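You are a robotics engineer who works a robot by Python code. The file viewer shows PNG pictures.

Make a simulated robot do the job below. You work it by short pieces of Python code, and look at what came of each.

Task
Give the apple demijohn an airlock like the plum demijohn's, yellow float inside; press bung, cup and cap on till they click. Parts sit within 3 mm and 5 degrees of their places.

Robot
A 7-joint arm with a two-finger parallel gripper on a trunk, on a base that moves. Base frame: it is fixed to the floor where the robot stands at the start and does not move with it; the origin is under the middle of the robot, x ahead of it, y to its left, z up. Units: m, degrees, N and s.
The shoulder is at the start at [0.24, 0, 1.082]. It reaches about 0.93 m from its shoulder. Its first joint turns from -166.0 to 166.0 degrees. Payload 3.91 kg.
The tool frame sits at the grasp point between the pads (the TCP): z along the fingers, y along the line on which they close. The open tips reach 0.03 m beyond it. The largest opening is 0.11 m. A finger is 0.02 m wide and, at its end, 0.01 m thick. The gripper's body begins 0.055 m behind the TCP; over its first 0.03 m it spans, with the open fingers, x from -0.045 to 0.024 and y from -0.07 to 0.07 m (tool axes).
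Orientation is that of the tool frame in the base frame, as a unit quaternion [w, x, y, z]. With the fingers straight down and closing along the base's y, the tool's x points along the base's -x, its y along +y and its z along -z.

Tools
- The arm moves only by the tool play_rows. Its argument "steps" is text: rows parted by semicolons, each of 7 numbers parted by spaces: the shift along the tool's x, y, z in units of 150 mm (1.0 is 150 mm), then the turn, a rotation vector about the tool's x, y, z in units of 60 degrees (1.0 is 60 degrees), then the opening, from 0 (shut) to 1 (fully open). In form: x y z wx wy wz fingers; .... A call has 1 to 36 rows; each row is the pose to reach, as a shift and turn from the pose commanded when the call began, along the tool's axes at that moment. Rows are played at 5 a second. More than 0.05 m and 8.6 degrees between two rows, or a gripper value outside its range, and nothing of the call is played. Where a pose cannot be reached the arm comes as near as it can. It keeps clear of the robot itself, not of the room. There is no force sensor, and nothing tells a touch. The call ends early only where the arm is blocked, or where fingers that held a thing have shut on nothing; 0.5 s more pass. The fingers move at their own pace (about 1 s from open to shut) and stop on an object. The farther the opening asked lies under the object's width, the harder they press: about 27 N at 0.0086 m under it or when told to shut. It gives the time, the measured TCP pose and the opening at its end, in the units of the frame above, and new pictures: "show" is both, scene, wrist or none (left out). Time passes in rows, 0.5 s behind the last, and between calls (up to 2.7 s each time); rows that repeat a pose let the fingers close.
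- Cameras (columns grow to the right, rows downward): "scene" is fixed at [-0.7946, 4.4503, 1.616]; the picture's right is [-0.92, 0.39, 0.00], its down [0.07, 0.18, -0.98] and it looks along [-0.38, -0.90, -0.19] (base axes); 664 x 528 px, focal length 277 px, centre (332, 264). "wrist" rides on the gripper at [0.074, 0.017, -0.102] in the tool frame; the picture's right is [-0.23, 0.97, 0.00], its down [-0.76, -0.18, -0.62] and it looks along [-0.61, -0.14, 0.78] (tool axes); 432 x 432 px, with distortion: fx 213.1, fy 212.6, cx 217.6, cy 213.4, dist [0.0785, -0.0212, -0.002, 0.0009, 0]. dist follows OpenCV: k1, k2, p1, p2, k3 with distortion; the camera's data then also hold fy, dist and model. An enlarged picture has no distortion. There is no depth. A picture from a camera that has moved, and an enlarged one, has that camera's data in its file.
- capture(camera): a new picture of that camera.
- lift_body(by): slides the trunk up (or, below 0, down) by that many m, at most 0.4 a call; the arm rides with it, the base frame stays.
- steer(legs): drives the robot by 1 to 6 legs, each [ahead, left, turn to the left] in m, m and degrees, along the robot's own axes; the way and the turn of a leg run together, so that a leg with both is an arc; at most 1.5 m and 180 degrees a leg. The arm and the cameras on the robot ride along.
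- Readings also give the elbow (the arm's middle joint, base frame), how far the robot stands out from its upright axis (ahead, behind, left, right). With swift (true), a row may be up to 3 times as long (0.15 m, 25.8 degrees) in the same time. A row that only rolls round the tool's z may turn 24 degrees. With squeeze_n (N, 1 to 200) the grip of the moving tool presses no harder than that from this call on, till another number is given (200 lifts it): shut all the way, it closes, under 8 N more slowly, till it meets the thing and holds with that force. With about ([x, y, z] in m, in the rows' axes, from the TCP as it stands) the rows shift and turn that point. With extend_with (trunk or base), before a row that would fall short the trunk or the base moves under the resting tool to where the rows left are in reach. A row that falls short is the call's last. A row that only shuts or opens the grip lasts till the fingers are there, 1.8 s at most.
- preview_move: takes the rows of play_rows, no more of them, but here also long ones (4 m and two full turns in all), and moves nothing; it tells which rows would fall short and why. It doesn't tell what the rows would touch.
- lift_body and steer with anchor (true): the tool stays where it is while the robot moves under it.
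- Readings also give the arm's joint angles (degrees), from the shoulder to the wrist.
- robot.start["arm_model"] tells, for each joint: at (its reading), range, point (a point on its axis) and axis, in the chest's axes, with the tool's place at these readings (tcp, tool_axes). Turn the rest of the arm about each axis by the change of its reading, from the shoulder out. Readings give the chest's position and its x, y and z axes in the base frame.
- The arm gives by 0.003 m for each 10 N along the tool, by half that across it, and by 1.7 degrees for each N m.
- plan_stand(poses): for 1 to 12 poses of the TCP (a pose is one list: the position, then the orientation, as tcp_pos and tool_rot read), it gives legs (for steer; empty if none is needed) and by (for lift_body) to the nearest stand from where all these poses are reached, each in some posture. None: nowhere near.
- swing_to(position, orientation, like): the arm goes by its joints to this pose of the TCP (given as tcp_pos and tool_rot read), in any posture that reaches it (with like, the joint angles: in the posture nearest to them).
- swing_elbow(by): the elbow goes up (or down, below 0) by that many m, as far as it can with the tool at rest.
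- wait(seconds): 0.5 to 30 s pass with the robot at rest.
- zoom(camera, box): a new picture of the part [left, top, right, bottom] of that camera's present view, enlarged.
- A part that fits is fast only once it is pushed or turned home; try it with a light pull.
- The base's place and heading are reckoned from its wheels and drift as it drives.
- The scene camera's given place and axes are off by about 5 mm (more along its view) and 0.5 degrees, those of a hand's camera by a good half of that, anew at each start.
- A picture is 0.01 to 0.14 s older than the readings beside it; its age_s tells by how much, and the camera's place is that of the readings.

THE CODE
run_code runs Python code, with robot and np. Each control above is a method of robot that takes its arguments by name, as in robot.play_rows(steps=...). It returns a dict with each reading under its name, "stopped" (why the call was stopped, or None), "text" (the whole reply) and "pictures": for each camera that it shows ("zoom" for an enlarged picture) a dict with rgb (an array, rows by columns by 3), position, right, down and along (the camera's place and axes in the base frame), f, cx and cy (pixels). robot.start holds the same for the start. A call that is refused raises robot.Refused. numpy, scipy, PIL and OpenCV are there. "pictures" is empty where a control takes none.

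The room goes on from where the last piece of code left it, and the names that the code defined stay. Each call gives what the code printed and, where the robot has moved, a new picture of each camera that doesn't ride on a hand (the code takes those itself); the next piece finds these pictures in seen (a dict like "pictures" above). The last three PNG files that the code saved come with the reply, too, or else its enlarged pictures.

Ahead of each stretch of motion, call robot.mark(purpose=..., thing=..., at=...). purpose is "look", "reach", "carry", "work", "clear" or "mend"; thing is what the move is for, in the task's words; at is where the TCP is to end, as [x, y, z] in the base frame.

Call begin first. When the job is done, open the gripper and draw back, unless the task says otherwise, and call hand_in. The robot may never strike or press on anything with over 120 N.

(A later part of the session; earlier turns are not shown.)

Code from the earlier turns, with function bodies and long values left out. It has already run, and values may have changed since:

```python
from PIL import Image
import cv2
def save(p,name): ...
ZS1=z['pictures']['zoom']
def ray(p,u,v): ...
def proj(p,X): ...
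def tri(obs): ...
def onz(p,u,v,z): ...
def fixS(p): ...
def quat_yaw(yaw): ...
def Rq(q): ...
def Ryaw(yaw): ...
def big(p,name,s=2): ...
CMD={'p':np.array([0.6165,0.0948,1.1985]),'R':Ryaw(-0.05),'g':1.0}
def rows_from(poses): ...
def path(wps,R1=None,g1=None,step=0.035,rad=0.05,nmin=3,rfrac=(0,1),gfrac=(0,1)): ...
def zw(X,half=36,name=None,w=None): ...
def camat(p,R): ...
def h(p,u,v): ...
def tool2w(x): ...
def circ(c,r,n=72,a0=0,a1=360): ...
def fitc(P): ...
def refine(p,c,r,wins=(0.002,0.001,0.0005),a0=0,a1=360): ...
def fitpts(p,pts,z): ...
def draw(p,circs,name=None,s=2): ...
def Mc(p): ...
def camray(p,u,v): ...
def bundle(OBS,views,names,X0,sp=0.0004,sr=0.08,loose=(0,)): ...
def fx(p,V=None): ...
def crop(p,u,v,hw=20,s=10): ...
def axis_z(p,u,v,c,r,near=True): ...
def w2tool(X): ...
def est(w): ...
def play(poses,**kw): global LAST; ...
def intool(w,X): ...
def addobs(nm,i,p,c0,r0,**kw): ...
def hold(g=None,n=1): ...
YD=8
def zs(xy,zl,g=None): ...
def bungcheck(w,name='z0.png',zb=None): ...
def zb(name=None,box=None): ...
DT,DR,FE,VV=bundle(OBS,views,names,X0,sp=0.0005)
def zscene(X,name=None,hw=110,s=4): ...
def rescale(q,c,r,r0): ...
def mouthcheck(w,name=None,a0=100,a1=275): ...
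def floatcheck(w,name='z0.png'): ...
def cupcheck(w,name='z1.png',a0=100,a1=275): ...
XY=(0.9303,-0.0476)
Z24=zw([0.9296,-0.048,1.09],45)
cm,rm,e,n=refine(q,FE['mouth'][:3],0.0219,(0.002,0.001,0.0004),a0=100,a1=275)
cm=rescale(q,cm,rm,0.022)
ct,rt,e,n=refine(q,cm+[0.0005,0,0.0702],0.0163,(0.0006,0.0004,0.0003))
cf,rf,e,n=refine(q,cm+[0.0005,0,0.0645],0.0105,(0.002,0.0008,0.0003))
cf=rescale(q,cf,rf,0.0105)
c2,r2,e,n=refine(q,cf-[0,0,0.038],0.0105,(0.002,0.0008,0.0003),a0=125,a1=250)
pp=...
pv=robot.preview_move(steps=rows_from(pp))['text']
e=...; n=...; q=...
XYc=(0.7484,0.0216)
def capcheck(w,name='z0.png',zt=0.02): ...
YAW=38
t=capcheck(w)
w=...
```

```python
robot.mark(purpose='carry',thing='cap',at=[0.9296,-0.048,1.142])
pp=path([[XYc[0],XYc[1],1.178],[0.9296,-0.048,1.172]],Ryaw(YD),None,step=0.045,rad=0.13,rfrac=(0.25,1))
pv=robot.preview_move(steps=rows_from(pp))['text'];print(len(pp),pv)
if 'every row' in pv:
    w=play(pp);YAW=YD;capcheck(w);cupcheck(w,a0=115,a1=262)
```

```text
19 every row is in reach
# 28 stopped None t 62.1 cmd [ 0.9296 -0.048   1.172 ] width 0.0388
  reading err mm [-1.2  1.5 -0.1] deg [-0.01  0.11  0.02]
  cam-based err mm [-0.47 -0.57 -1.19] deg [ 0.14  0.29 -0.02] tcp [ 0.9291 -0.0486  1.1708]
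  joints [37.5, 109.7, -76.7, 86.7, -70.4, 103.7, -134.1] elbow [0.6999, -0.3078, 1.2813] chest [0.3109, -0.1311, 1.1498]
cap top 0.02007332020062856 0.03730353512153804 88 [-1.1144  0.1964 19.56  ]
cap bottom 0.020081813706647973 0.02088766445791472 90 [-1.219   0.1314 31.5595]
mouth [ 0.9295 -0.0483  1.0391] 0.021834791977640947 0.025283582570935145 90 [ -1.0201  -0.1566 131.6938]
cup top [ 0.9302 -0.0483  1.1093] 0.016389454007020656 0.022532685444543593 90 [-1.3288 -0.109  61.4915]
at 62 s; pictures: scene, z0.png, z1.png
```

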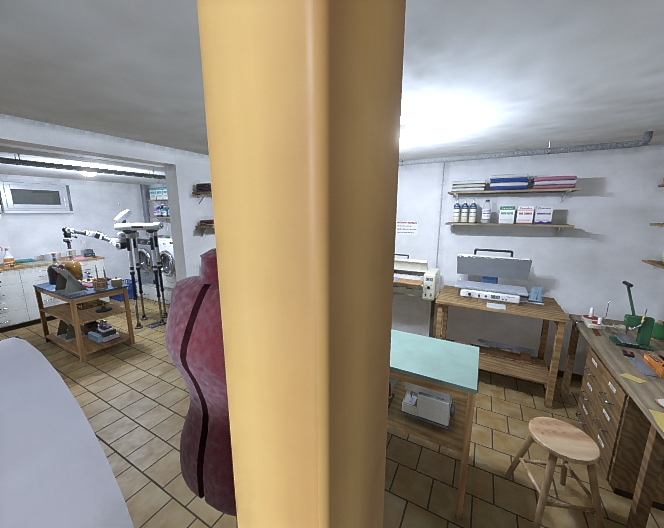

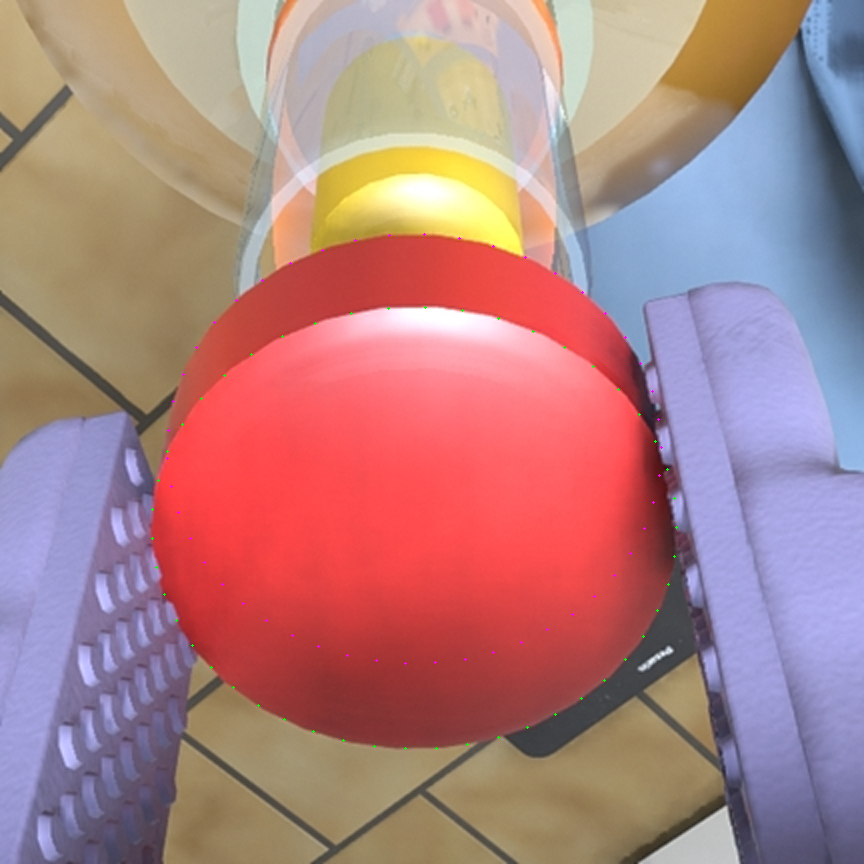

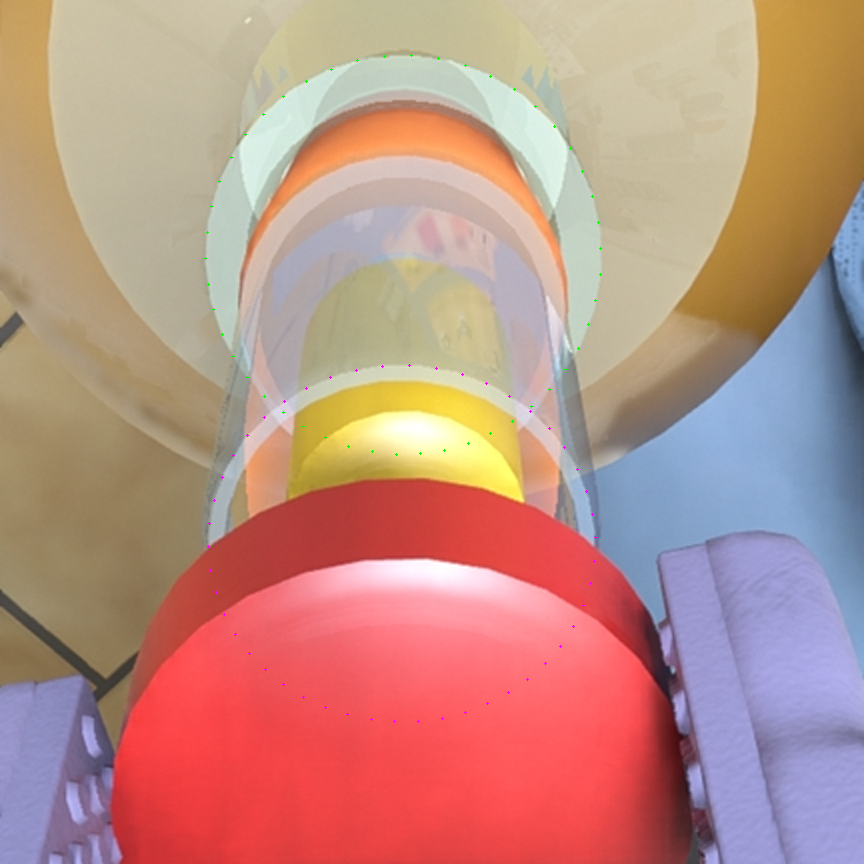

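```python
XY=(0.9295,-0.0483)
w=play(zs(XY,[1.168,1.158,1.149,1.145]))
mouthcheck(w,'z0.png');
S29=zscene([0.9293,-0.0477,1.09],'z1.png',110,4)
```

```text
# 29 stopped None t 63.3 cmd [ 0.9295 -0.0483  1.145 ] width 0.0388
  reading err mm [-1.   1.8 -0.5] deg [-0.12  0.11  0.02]
  cam-based err mm [0.5  0.47 0.34] deg [0.01 0.2  0.04] tcp [ 0.93   -0.0478  1.1453]
  joints [38.2, 107.6, -78.1, 89.3, -72.0, 101.6, -133.2] elbow [0.6991, -0.3135, 1.2693] chest [0.311, -0.131, 1.1498]
mouth [ 0.9309 -0.0478  1.0408] 22.03 0.03 90 tool [ -1.2277  -0.1999 104.4914] rescaled [ -1.127   -0.1751 104.2242]
at 63 s; pictures: scene, z0.png, z1.png
```

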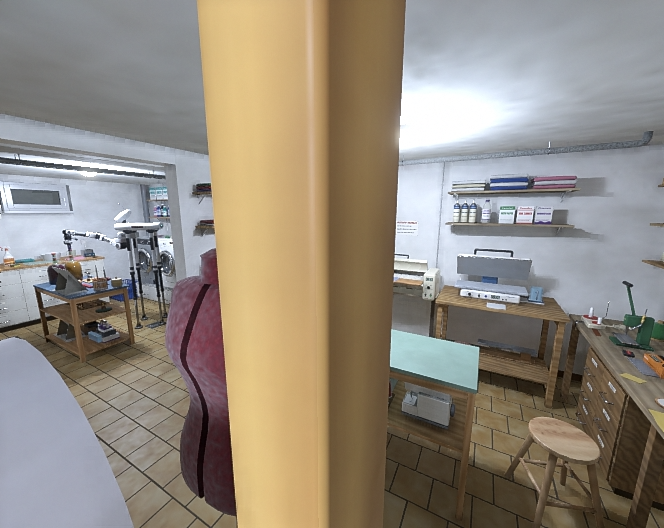

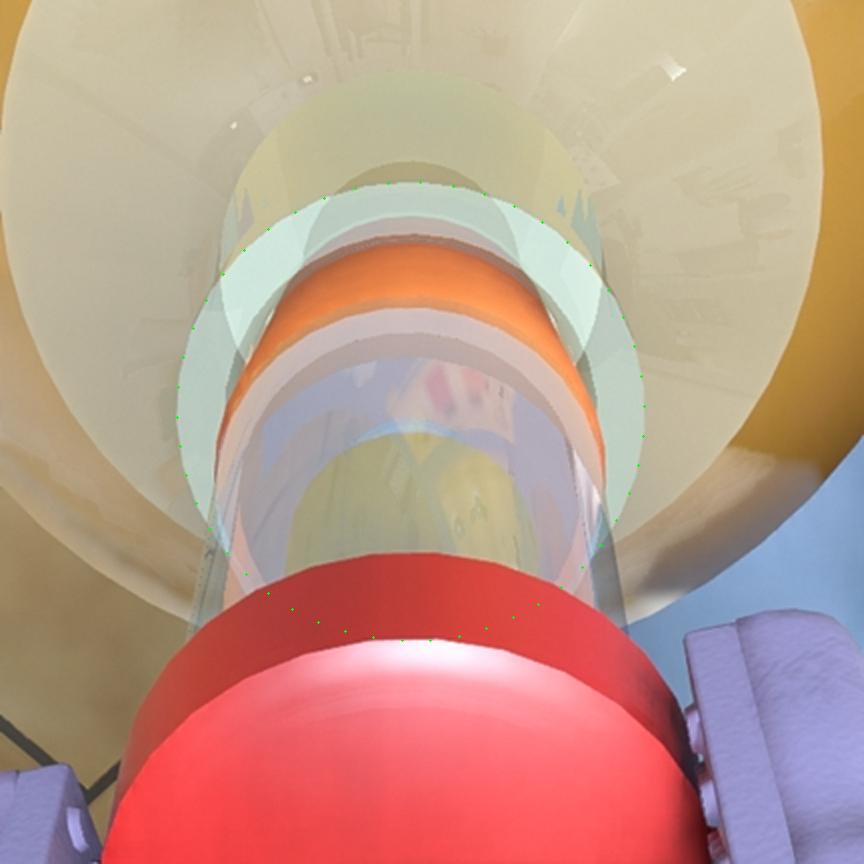

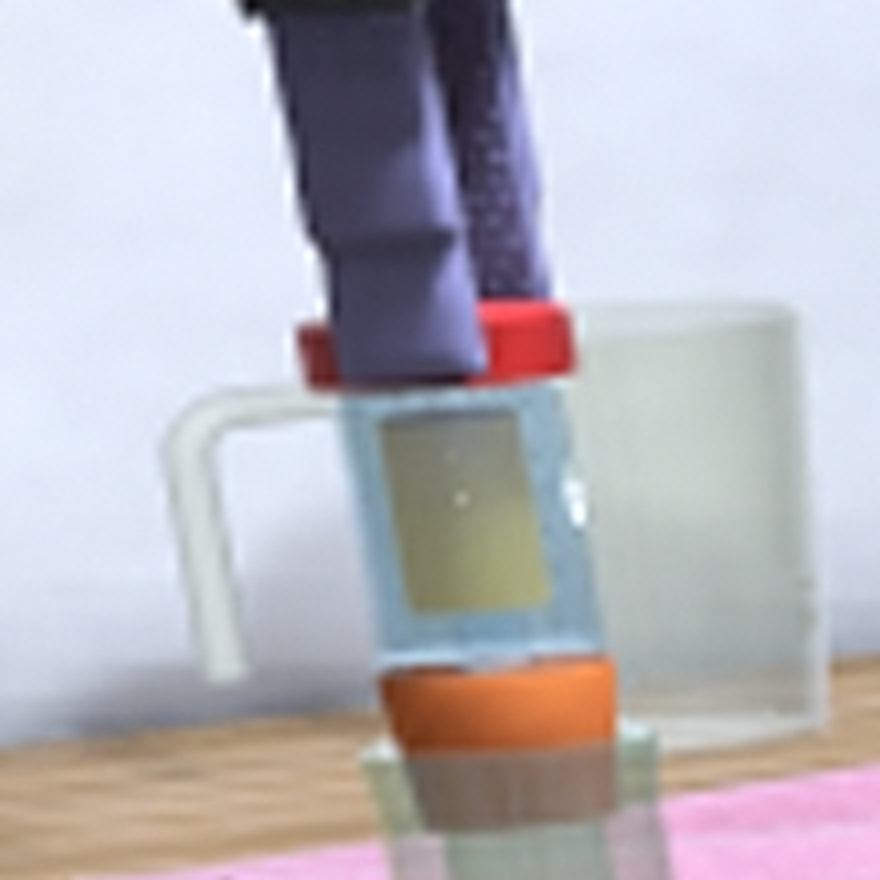

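```python
robot.mark(purpose='work',thing='cap',at=[0.9297,-0.0484,1.133])
XY=(0.9297,-0.0484)
w=play(zs(XY,[1.143,1.140,1.137,1.134,1.131,1.1285,1.1262]))
mouthcheck(w,'z0.png',110,265);capcheck(w,None);A=zb(None,[156,116,276,236])
S30=zscene([0.97,0.04,1.08],'z1.png',220,2)
```

```text
# 30 stopped None t 64.8 cmd [ 0.9297 -0.0484  1.1262] width 0.0388
  reading err mm [-1.3  0.9  7.1] deg [0.22 0.13 0.02]
  cam-based err mm [-1.38  1.73  7.58] deg [0.24 0.07 0.08] tcp [ 0.9283 -0.0467  1.1338]
  joints [38.5, 106.6, -78.9, 90.3, -72.9, 100.4, -132.9] elbow [0.6982, -0.316, 1.2591] chest [0.3095, -0.1317, 1.1524]
mouth [ 0.9293 -0.0464  1.0408] 22.06 0.026 90 tool [-1.0995 -0.3158 92.9338] rescaled [-0.8887 -0.2633 92.4052]
cap top 0.020096718827320795 0.03654538994120847 88 [-1.0403  0.2188 19.4277]
cap bottom 0.020014669659762625 0.021519125067844327 90 [-1.0679  0.1431 31.4275]
at 65 s; pictures: scene, z0.png, z1.png
```

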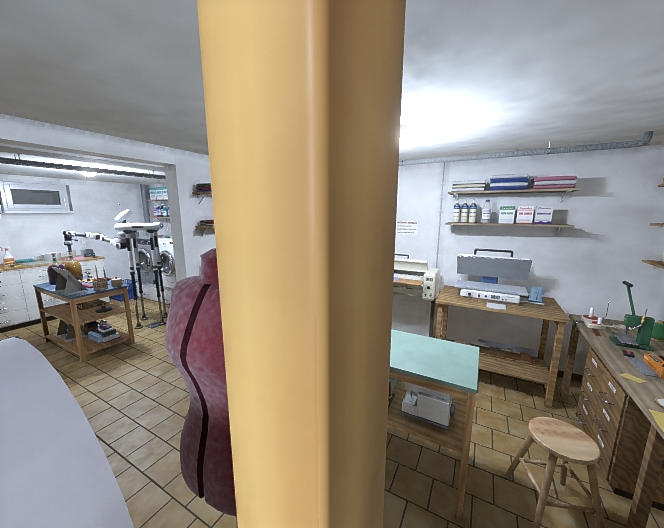

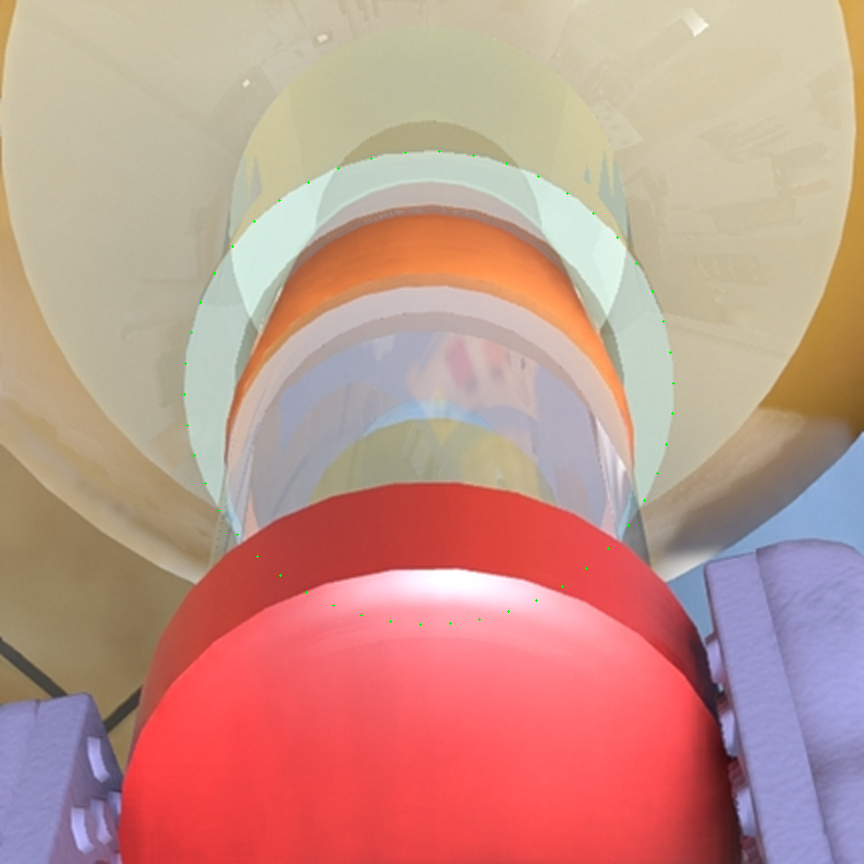

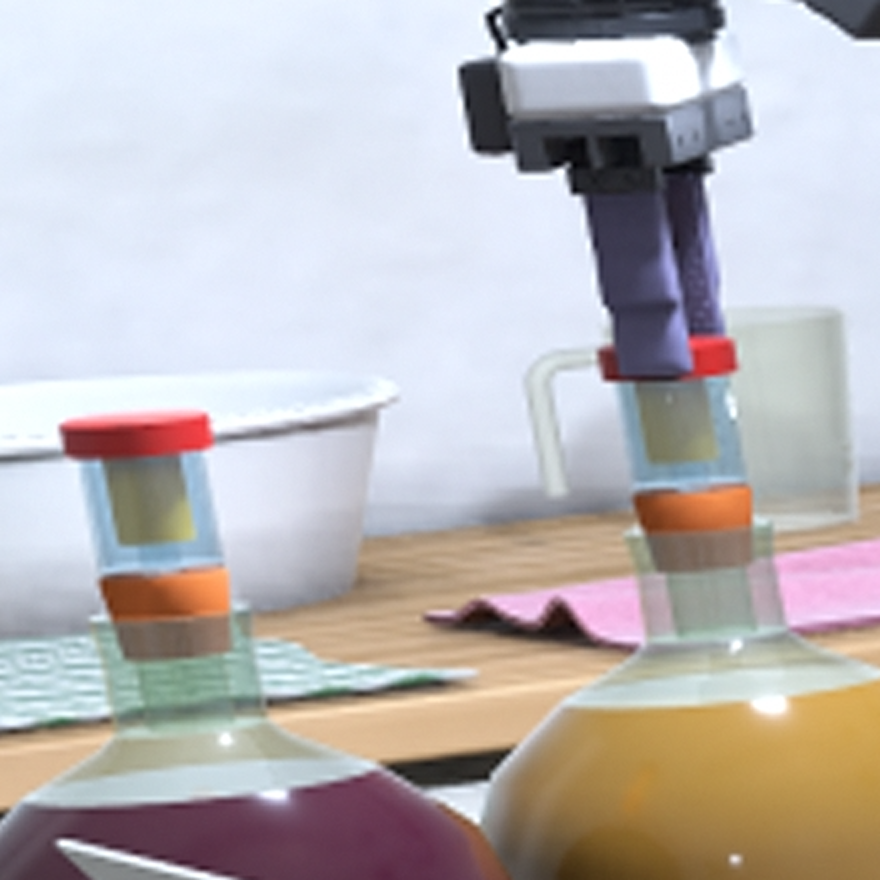

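```python
w=play(zs(XY,[1.130,1.1335,1.1364]))
mouthcheck(w,None,110,265);capcheck(w,None);B=zb(None,[156,116,276,236])
big(np.hstack([A['rgb'],B['rgb']]),'z0.png')
```

```text
# 31 stopped None t 65.8 cmd [ 0.9297 -0.0484  1.1364] width 0.0388
  reading err mm [-1.   1.4  0.3] deg [0.11 0.12 0.02]
  cam-based err mm [-1.26  0.97  0.68] deg [0.17 0.23 0.05] tcp [ 0.9284 -0.0474  1.1371]
  joints [38.4, 106.9, -78.6, 90.1, -72.6, 100.9, -133.0] elbow [0.7017, -0.3162, 1.2637] chest [0.3096, -0.1302, 1.1518]
mouth [ 0.9296 -0.0471  1.0408] 22.05 0.023 90 tool [-1.4923 -0.1948 96.2324] rescaled [-1.3013 -0.1478 95.7479]
cap top 0.020075067233245696 0.04138517558100255 88 [-1.1125  0.1969 19.5512]
cap bottom 0.020058080899413428 0.022211282895905765 90 [-1.1884  0.1245 31.5508]
at 66 s; pictures: scene, z0.png
```

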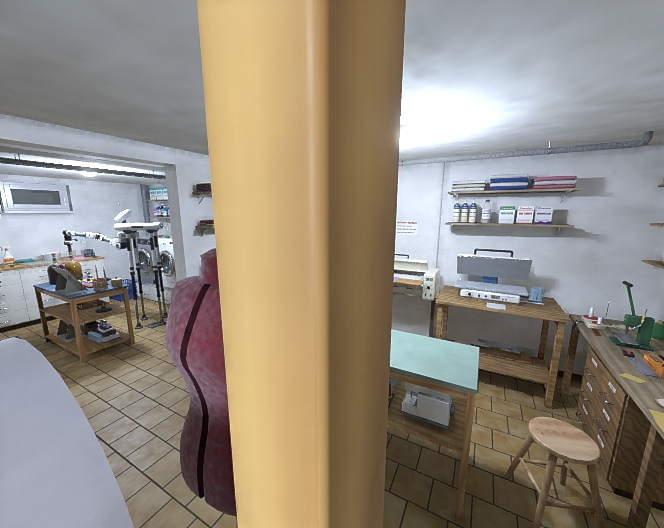

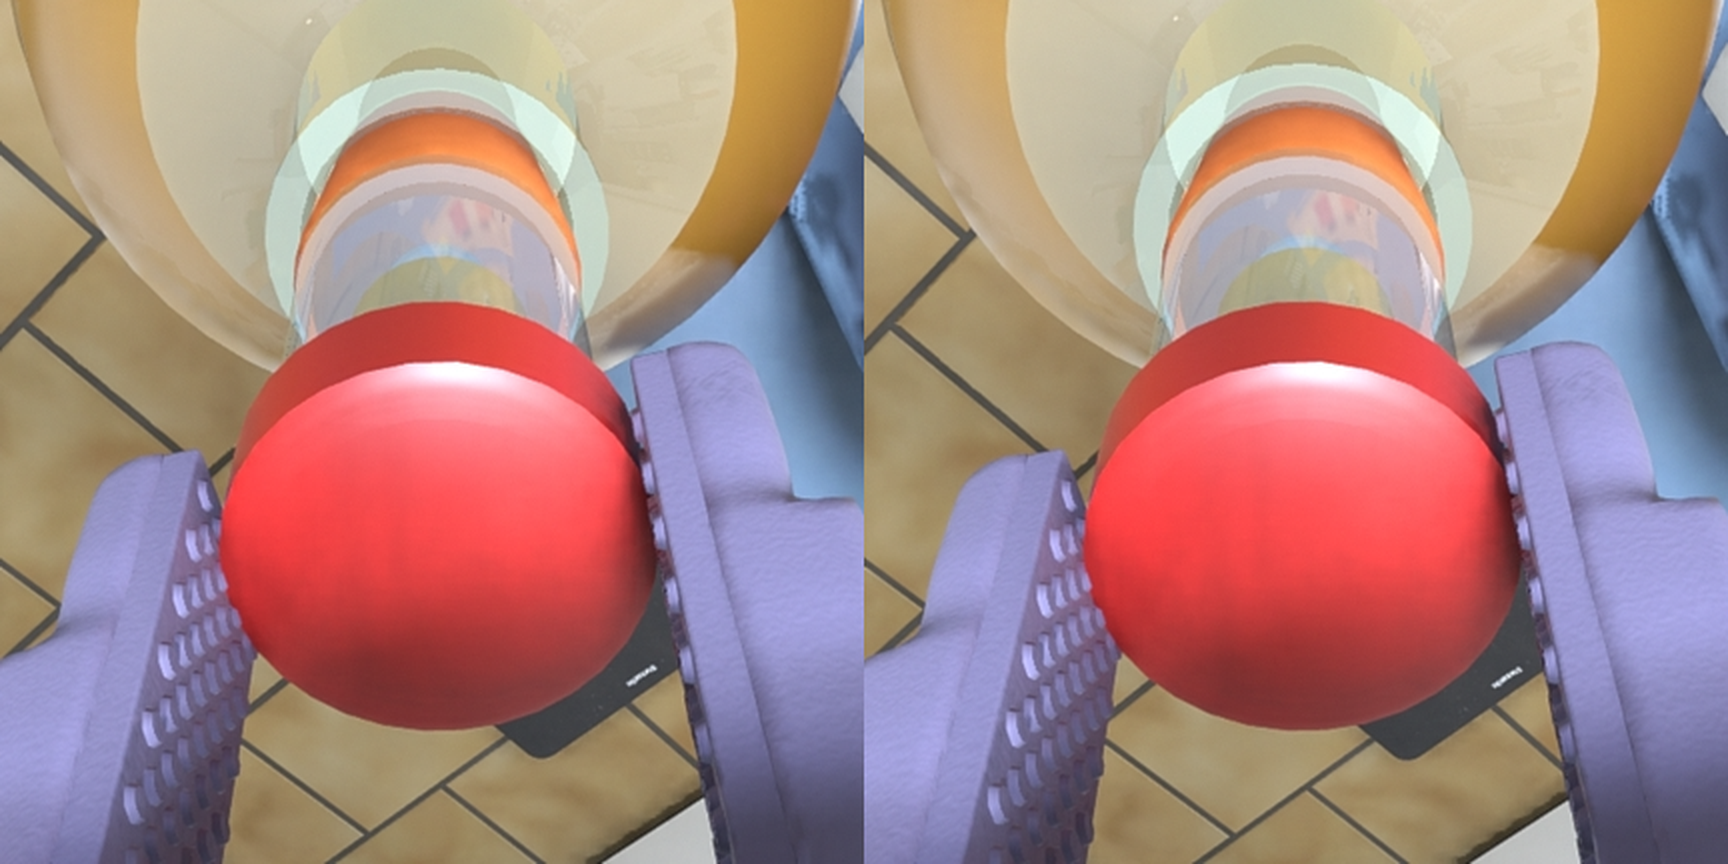

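```python
robot.mark(purpose='mend',thing='cap',at=[0.9297,-0.0484,1.133])
w=play(zs(XY,[1.140,1.146,1.150]))
mouthcheck(w,None,110,265);capcheck(w,None)
S31=zscene([0.9293,-0.0477,1.09],'z0.png',110,4)
d=np.abs(S31['rgb'].astype(int)-S29['rgb'].astype(int))[264-110:264+110,332-110:332+110]
Image.fromarray(cv2.resize(np.clip(d*4,0,255).astype(np.uint8),None,fx=4,fy=4)).save('z1.png')
```

```text
# 32 stopped None t 66.9 cmd [ 0.9297 -0.0484  1.15  ] width 0.0388
  reading err mm [-0.9  0.6  1.4] deg [0.11 0.12 0.02]
  cam-based err mm [ 0.2  -0.26 -0.05] deg [ 0.27  0.25 -0.02] tcp [ 0.9299 -0.0487  1.1499]
  joints [38.1, 107.9, -77.8, 88.7, -71.8, 102.0, -133.5] elbow [0.6988, -0.3127, 1.2696] chest [0.3099, -0.1302, 1.1518]
mouth [ 0.9296 -0.0478  1.0408] 21.96 0.023 90 tool [ -0.2552   0.3651 109.1046] rescaled [ -0.384    0.3338 109.4588]
cap top 0.020069461717140292 0.04077494163122648 90 [-1.1324  0.1964 19.5844]
cap bottom 0.02007726162975879 0.024501542722767458 90 [-1.2347  0.0942 31.5837]
at 67 s; pictures: scene, z0.png, z1.png
```

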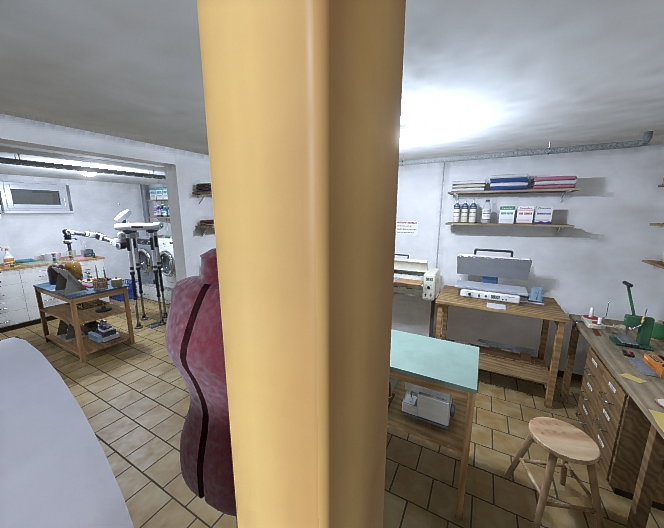

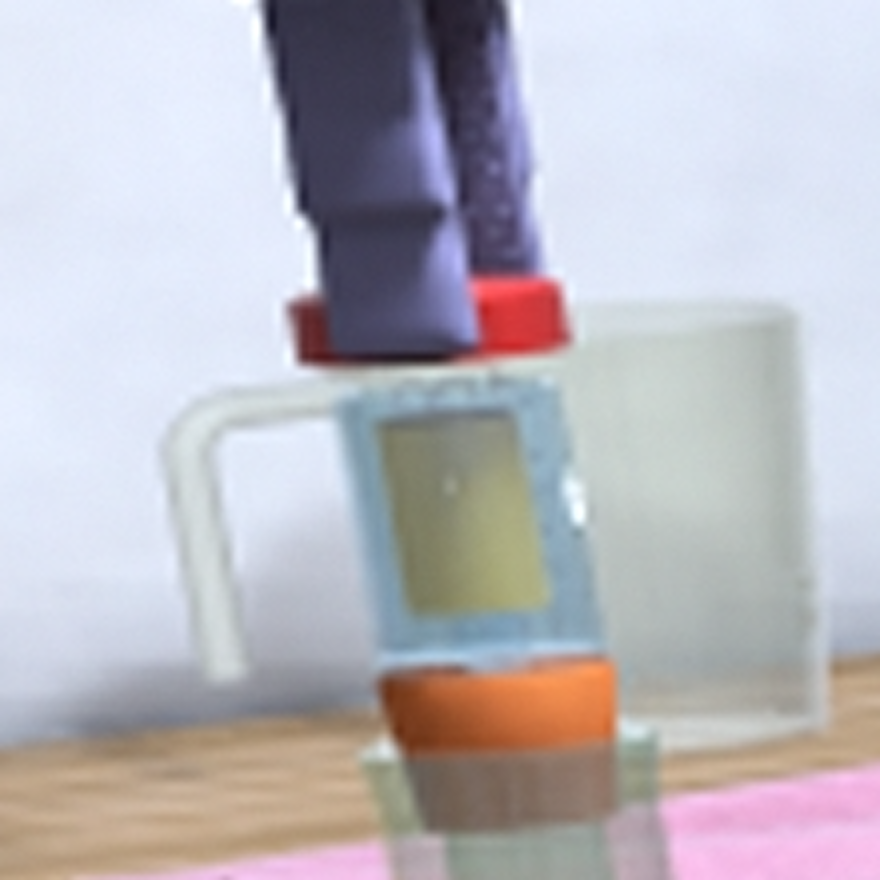

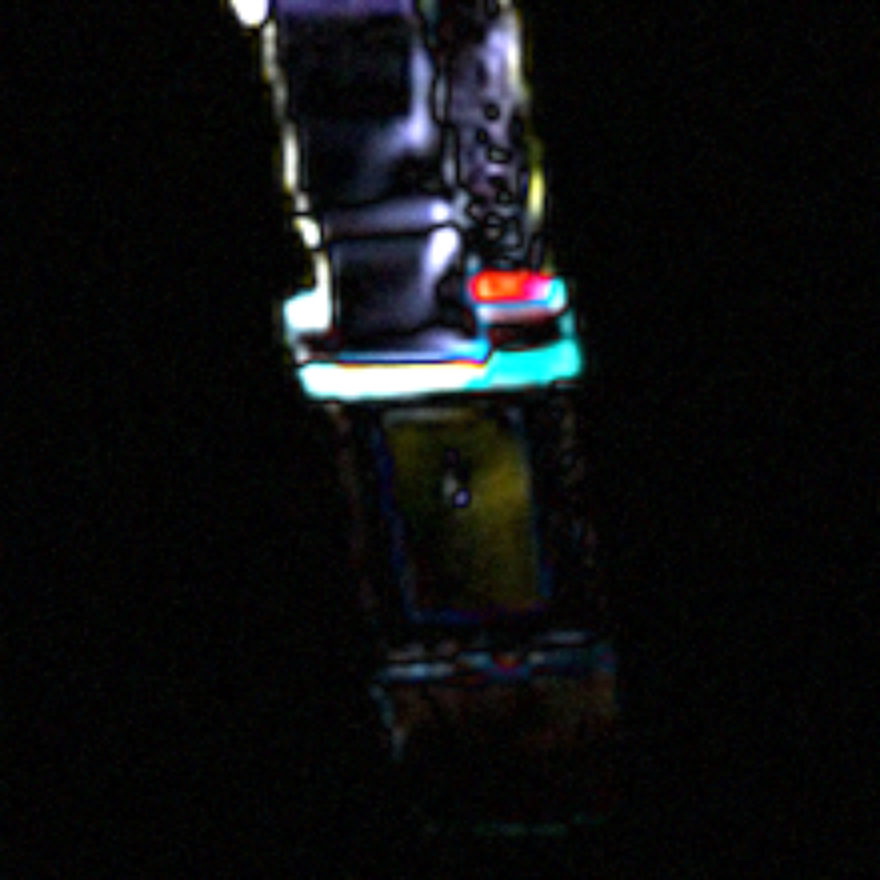

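```python
XY=(0.9295,-0.0484)
w=play(zs(XY,[1.147,1.143,1.1395,1.136,1.133,1.130,1.127,1.124]))
mouthcheck(w,'z0.png',110,265);capcheck(w,None)
BX=[181,126,253,198];A=zb(None,BX)
S33=zscene([0.9293,-0.0477,1.09],'z1.png',110,4)
```

```text
# 33 stopped None t 68.7 cmd [ 0.9295 -0.0484  1.124 ] width 0.0388
  reading err mm [-0.7 -0.4  9.6] deg [ 0.24 -0.1   0.02]
  cam-based err mm [-1.    0.38  8.48] deg [ 0.34 -0.09  0.06] tcp [ 0.9285 -0.048   1.1325]
  joints [38.5, 106.5, -78.8, 90.4, -73.1, 100.4, -132.9] elbow [0.6984, -0.3169, 1.2583] chest [0.3095, -0.1304, 1.1521]
mouth [ 0.9292 -0.0476  1.0408] 21.91 0.034 90 tool [-0.5555 -0.1637 91.6396] rescaled [-0.8793 -0.2443 92.4517]
cap top 0.020115124003294026 0.03653518717596123 88 [-0.9875  0.2438 19.324 ]
cap bottom 0.019955655547865176 0.022824235549381497 90 [-0.9396  0.1542 31.3236]
at 69 s; pictures: scene, z0.png, z1.png
```

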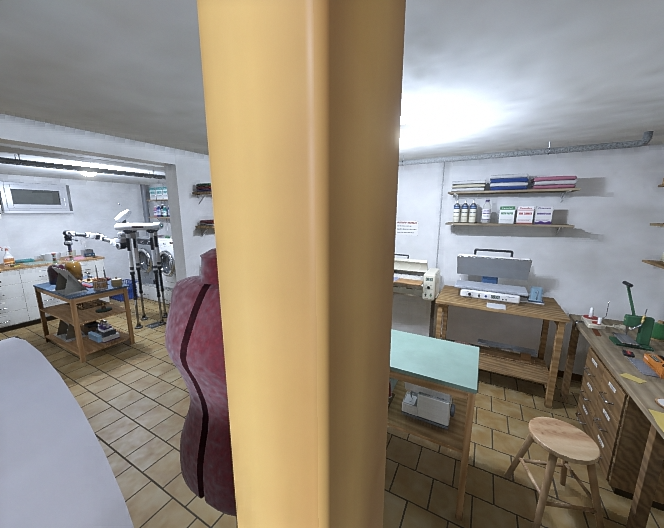

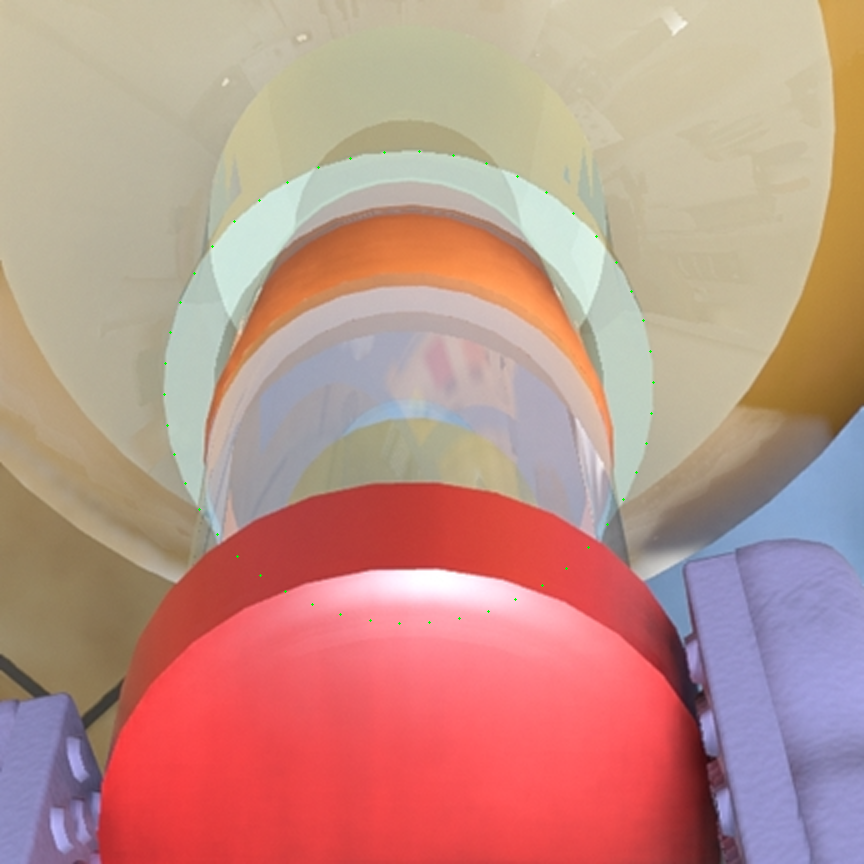

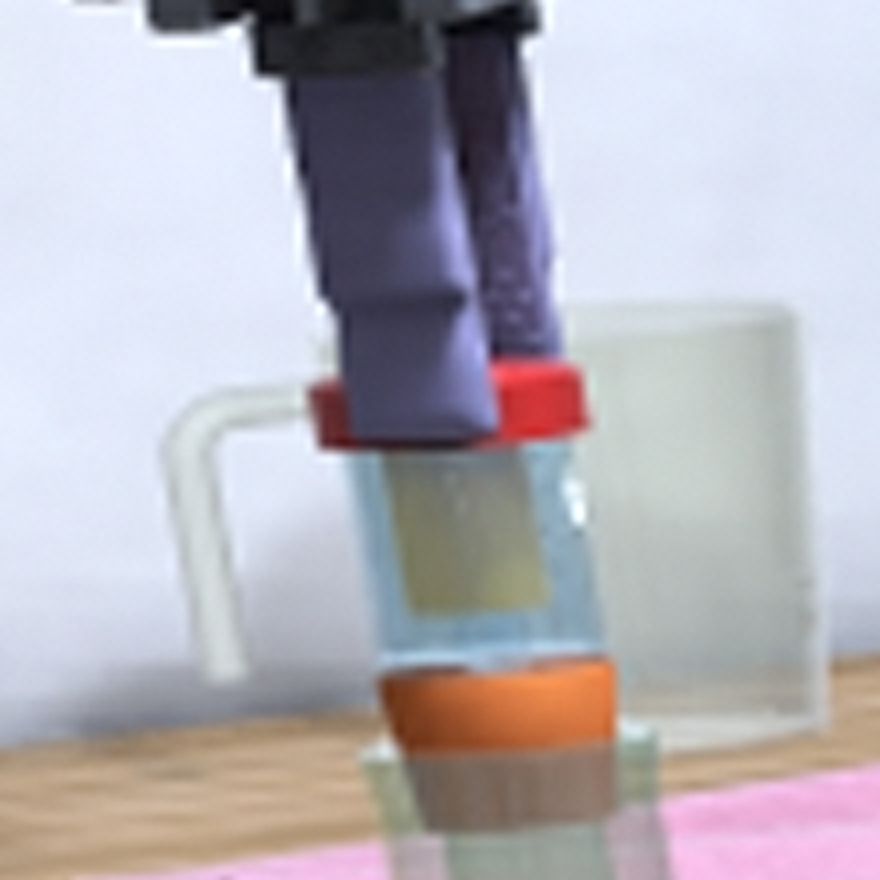

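```python
robot.mark(purpose='work',thing='cap',at=[0.9295,-0.0484,1.134])
w=play(zs(XY,[1.128,1.1315,1.1333,1.1343]))
for i in range(3):mouthcheck(w,None,110,265)
capcheck(w,None);B=zb(None,BX)
S34=zscene([0.9293,-0.0477,1.09],'z1.png',110,4)
def sdiff(a,b,name):
    d=np.abs(a['rgb'].astype(int)-b['rgb'].astype(int))[264-110:264+110,332-110:332+110]
    Image.fromarray(cv2.resize(np.clip(d*4,0,255).astype(np.uint8),None,fx=4,fy=4)).save(name)
sdiff(S33,S34,'z1.png')
big(np.hstack([A['rgb'],B['rgb']]),'z0.png')
```

```text
# 34 stopped None t 69.7 cmd [ 0.9295 -0.0484  1.1343] width 0.0388
  reading err mm [-0.3 -0.3 -0.6] deg [0.11 0.12 0.02]
  cam-based err mm [ 0.46  0.72 -1.08] deg [0.22 0.27 0.03] tcp [ 0.93   -0.0477  1.1332]
  joints [38.5, 106.6, -78.7, 90.4, -72.8, 100.7, -132.9] elbow [0.7008, -0.3166, 1.2612] chest [0.3099, -0.1302, 1.1513]
mouth [ 0.9305 -0.0473  1.0408] 22.0 0.026 90 tool [-0.9549 -0.1531 92.3731] rescaled [-0.9611 -0.1546 92.3888]
mouth [ 0.9305 -0.0473  1.0408] 22.0 0.026 90 tool [-0.959  -0.1543 92.3731] rescaled [-0.9569 -0.1537 92.3678]
mouth [ 0.9305 -0.0473  1.0408] 22.0 0.023 90 tool [-0.958  -0.1535 92.3731] rescaled [-0.9609 -0.1543 92.3804]
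cap top 0.020063713225117675 0.043810562886735516 90 [-1.1629  0.185  19.6174]
cap bottom 0.020073998936910767 0.022038570465281182 90 [-1.2445  0.107  31.6169]
at 70 s; pictures: scene, z1.png, z0.png
```

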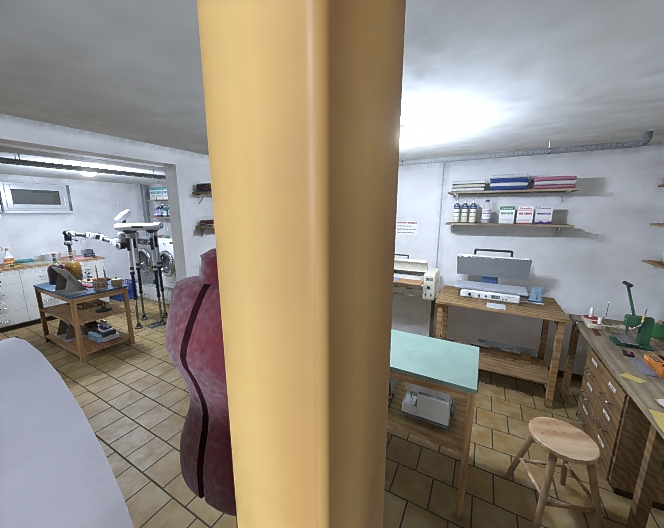

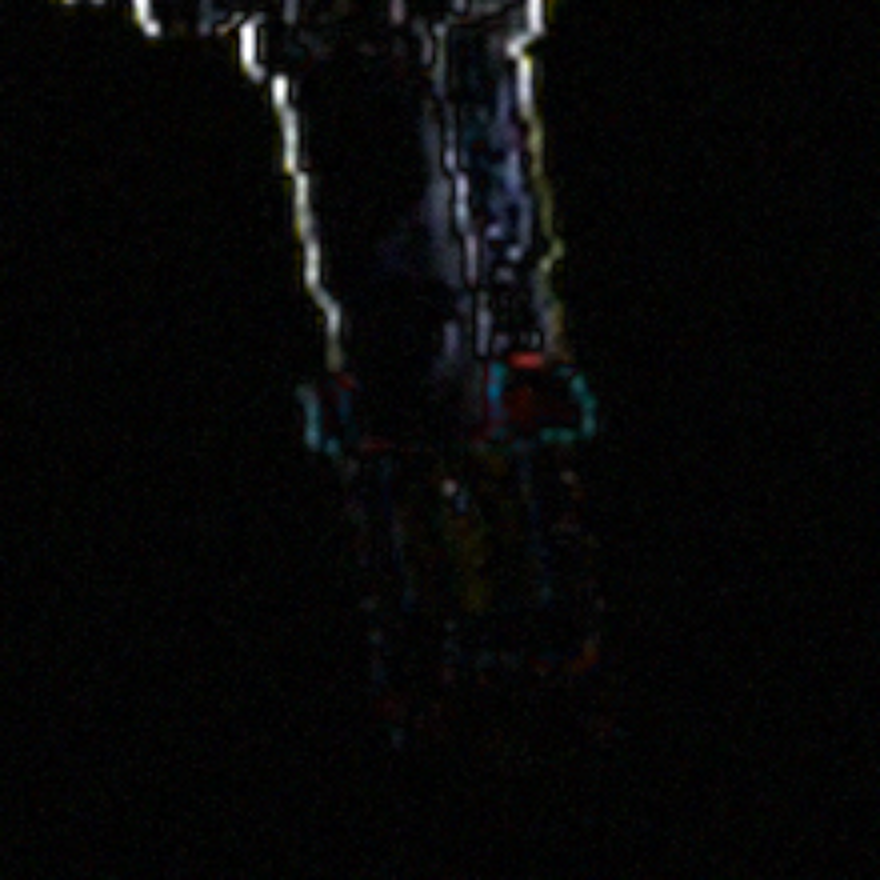

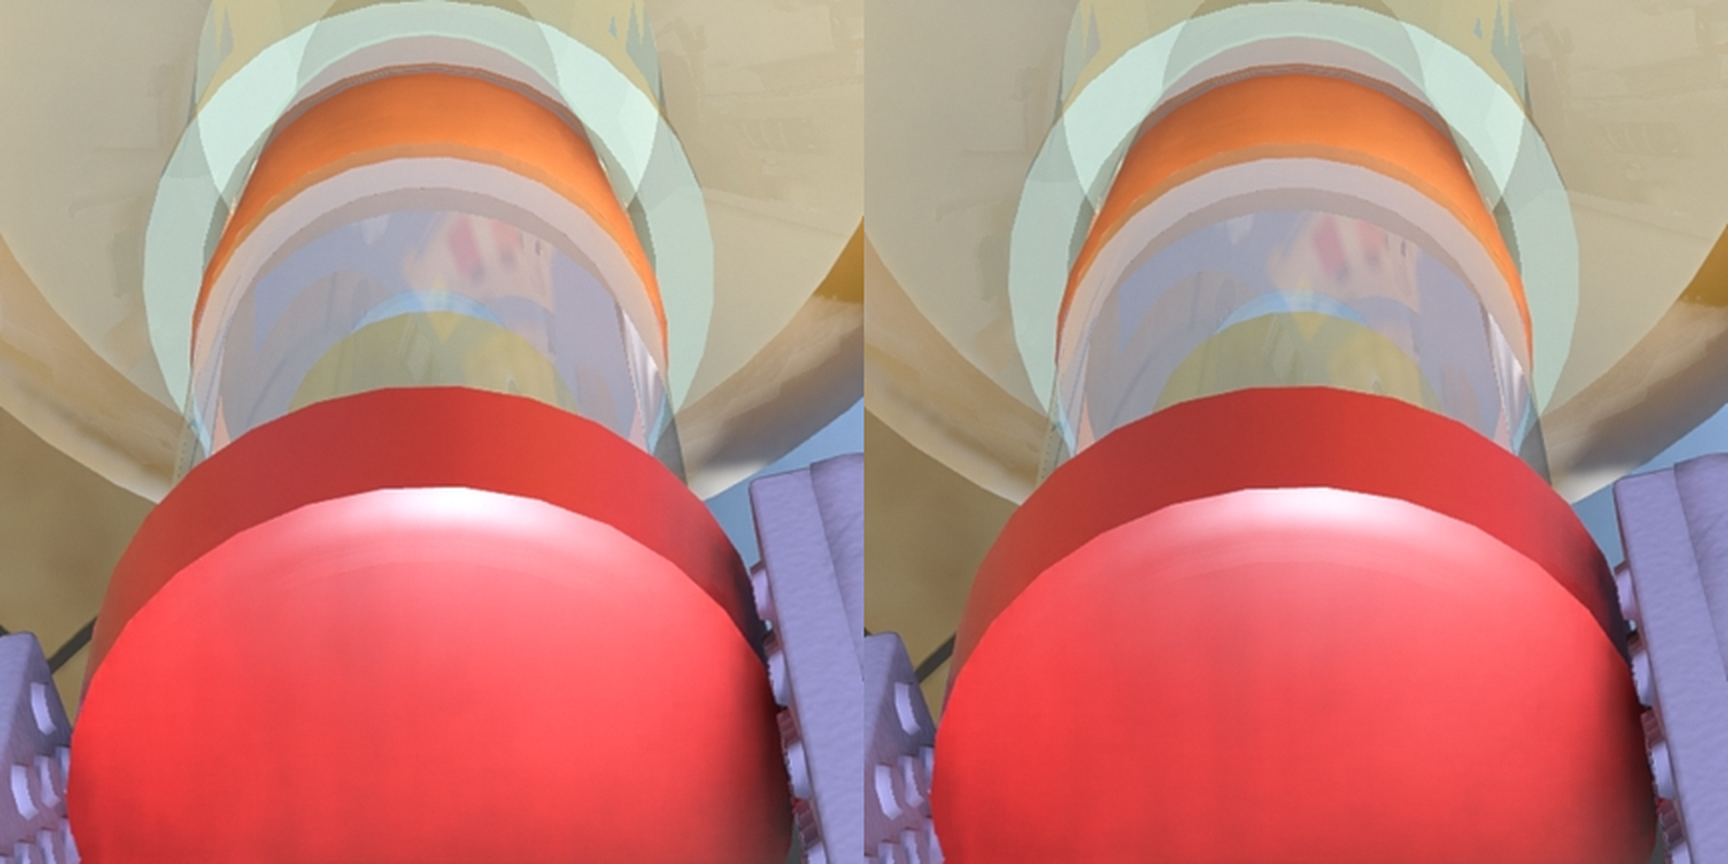

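```python
robot.mark(purpose='clear',thing='cap',at=[0.83,-0.03,1.205])
pre=zs(XY,[1.1331],0.0)+zs(XY,[1.1331],0.6)
sv=dict(CMD);CMD['p']=pre[-1][0];CMD['g']=0.6
pp=path([[XY[0],XY[1],1.2],[0.84,-0.045,1.205]],None,1.0,step=0.035,rad=0.035);CMD.update(sv)
pv=robot.preview_move(steps=rows_from(pre+pp))['text'];print(pv)
w=play(pre+pp);big(w,'w.png')
Z35=zw([0.9296,-0.048,1.075],40);q=fx(Z35)
cm,rm,e,n=refine(q,FE['mouth'][:3],0.0219,(0.002,0.001,0.0004),a0=95,a1=270);cm=rescale(q,cm,rm,0.022);print('mouth',cm,rm,e,n)
cc,rc,e,n=refine(q,cm+[0,0,0.073],0.02,(0.002,0.001,0.0004));print('cap',cc,rc,e,n,(rescale(q,cc,rc,0.02)-cm)*1000)
draw(q,[(cm,0.022),(cm+[0,0,0.073],0.02),(cm+[0,0,0.0274],0.0105),(cm+[0,0,0.0155],0.017)],'z0.png')
S35=zscene([0.97,0.04,1.08],'z1.png',220,2)
```

```text
every row is in reach
# 35 stopped None t 72.3 cmd [ 0.84  -0.045  1.205] width 0.1075
  reading err mm [-1.   1.2 -0.2] deg [ 0.24 -0.1   0.15]
  cam-based err mm [-0.35 -0.31 -0.95] deg [ 0.26 -0.06  0.03] tcp [ 0.8397 -0.0453  1.2041]
  joints [45.7, 112.8, -68.1, 102.0, -62.3, 104.5, -123.7] elbow [0.6593, -0.3425, 1.302] chest [0.3098, -0.1302, 1.1512]
mouth [ 0.9299 -0.0484  1.0387] 0.021820629094866307 0.03654132369247318 90
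cap [ 0.9302 -0.0483  1.1117] 0.019982413383892363 0.03962749413712746 89 [ 0.5257  0.132  72.8318]
at 72 s; pictures: scene, w.png, z0.png, z1.png
```

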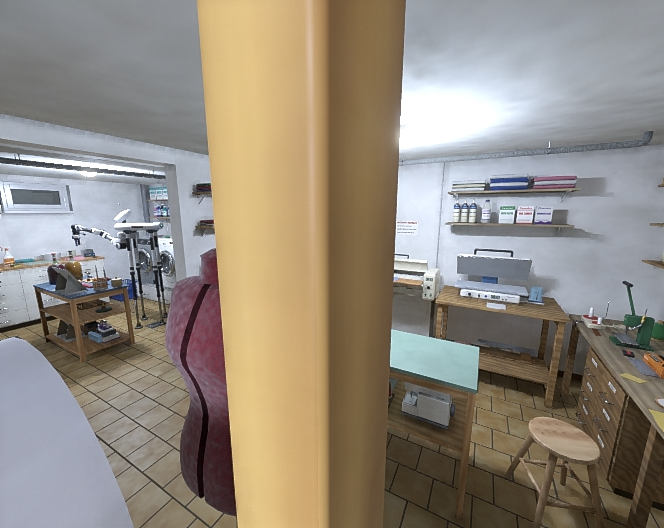

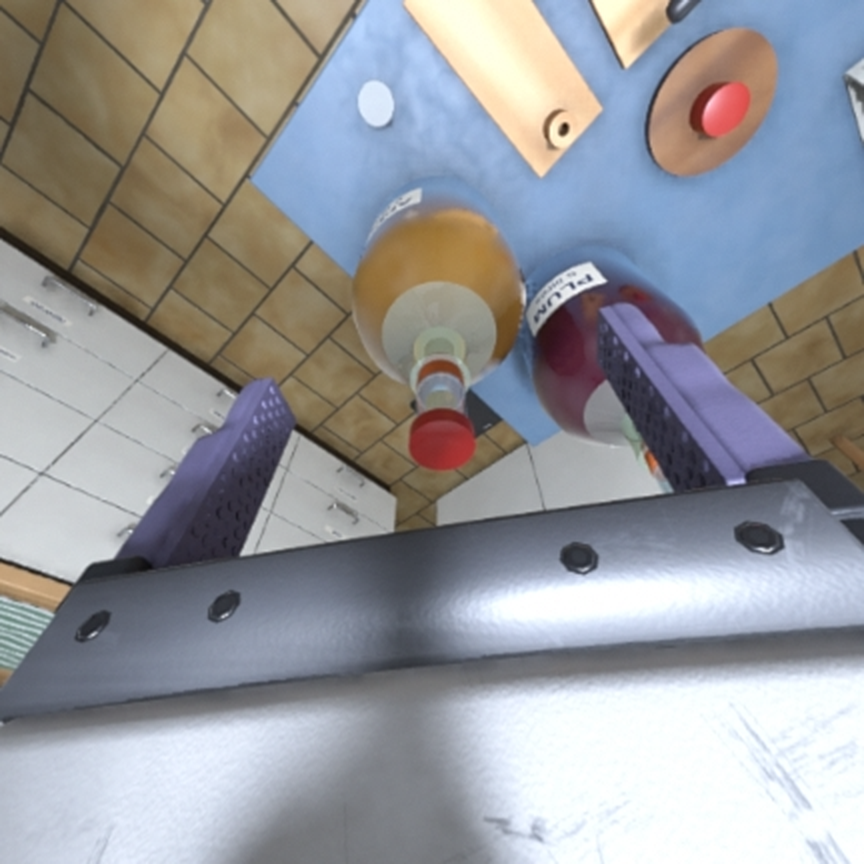

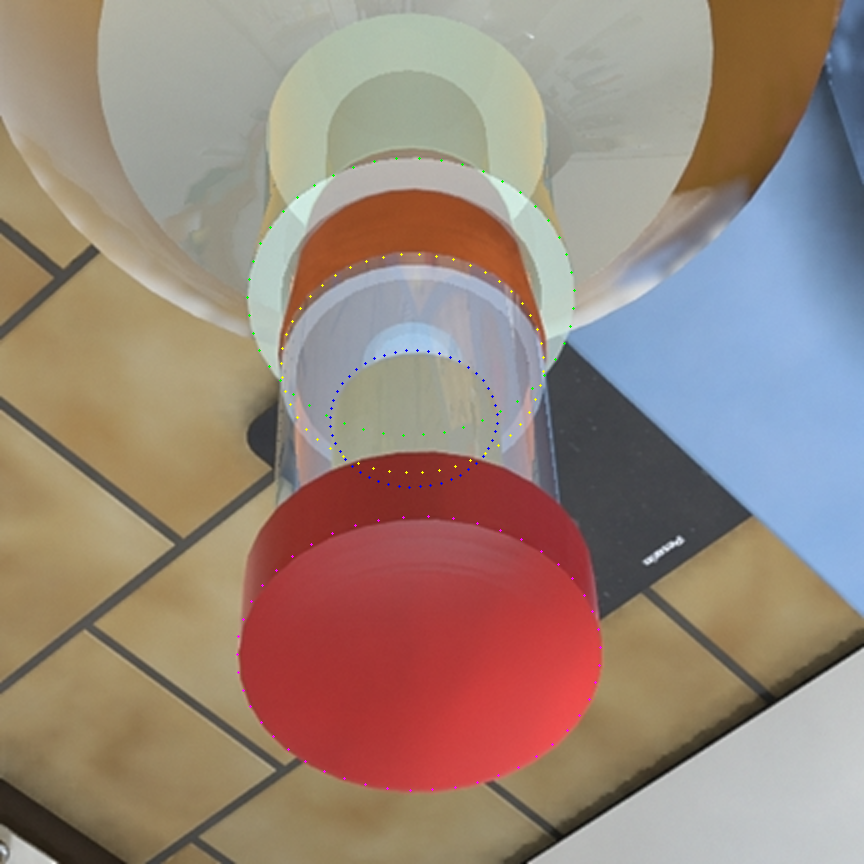

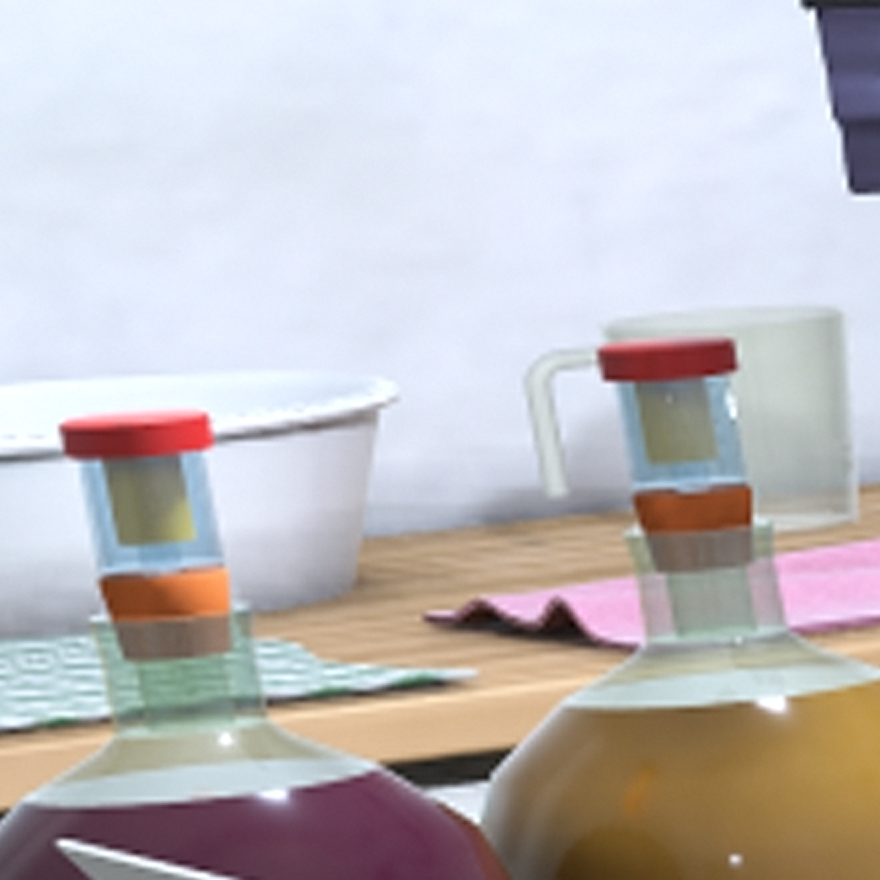

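```python
z=robot.zoom(camera='scene',box=[42,248,112,304])['pictures']['zoom']
Image.fromarray(np.hstack([ZS1['rgb'],z['rgb']])).save('z0.png')
```

```text
at 72 s; pictures: z0.png
```

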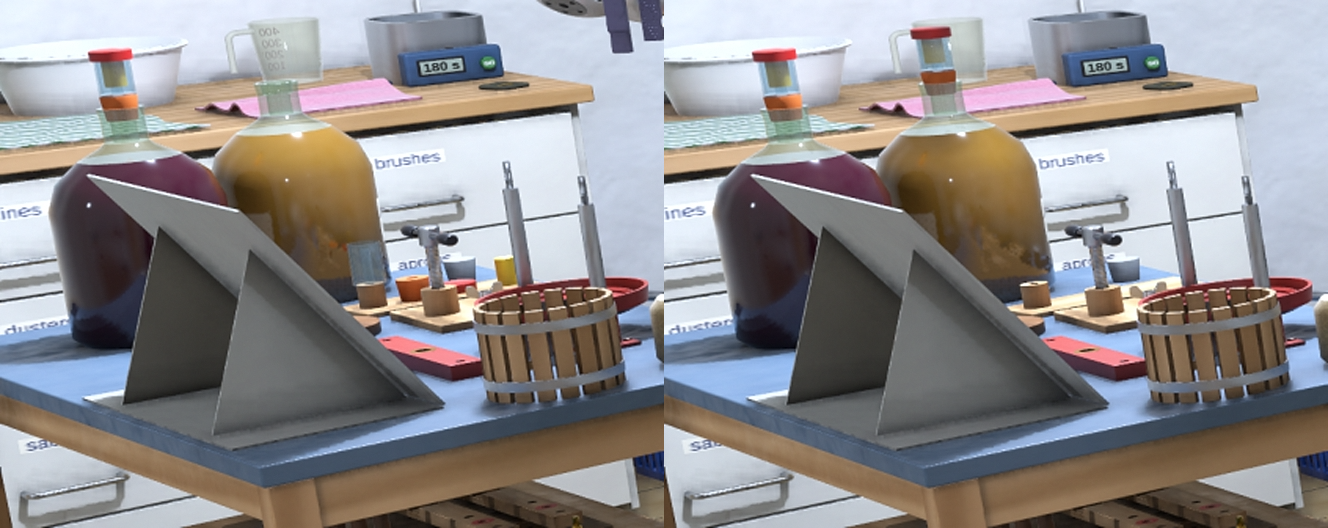

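Request:
hand_in()

```text
Handed in.
```

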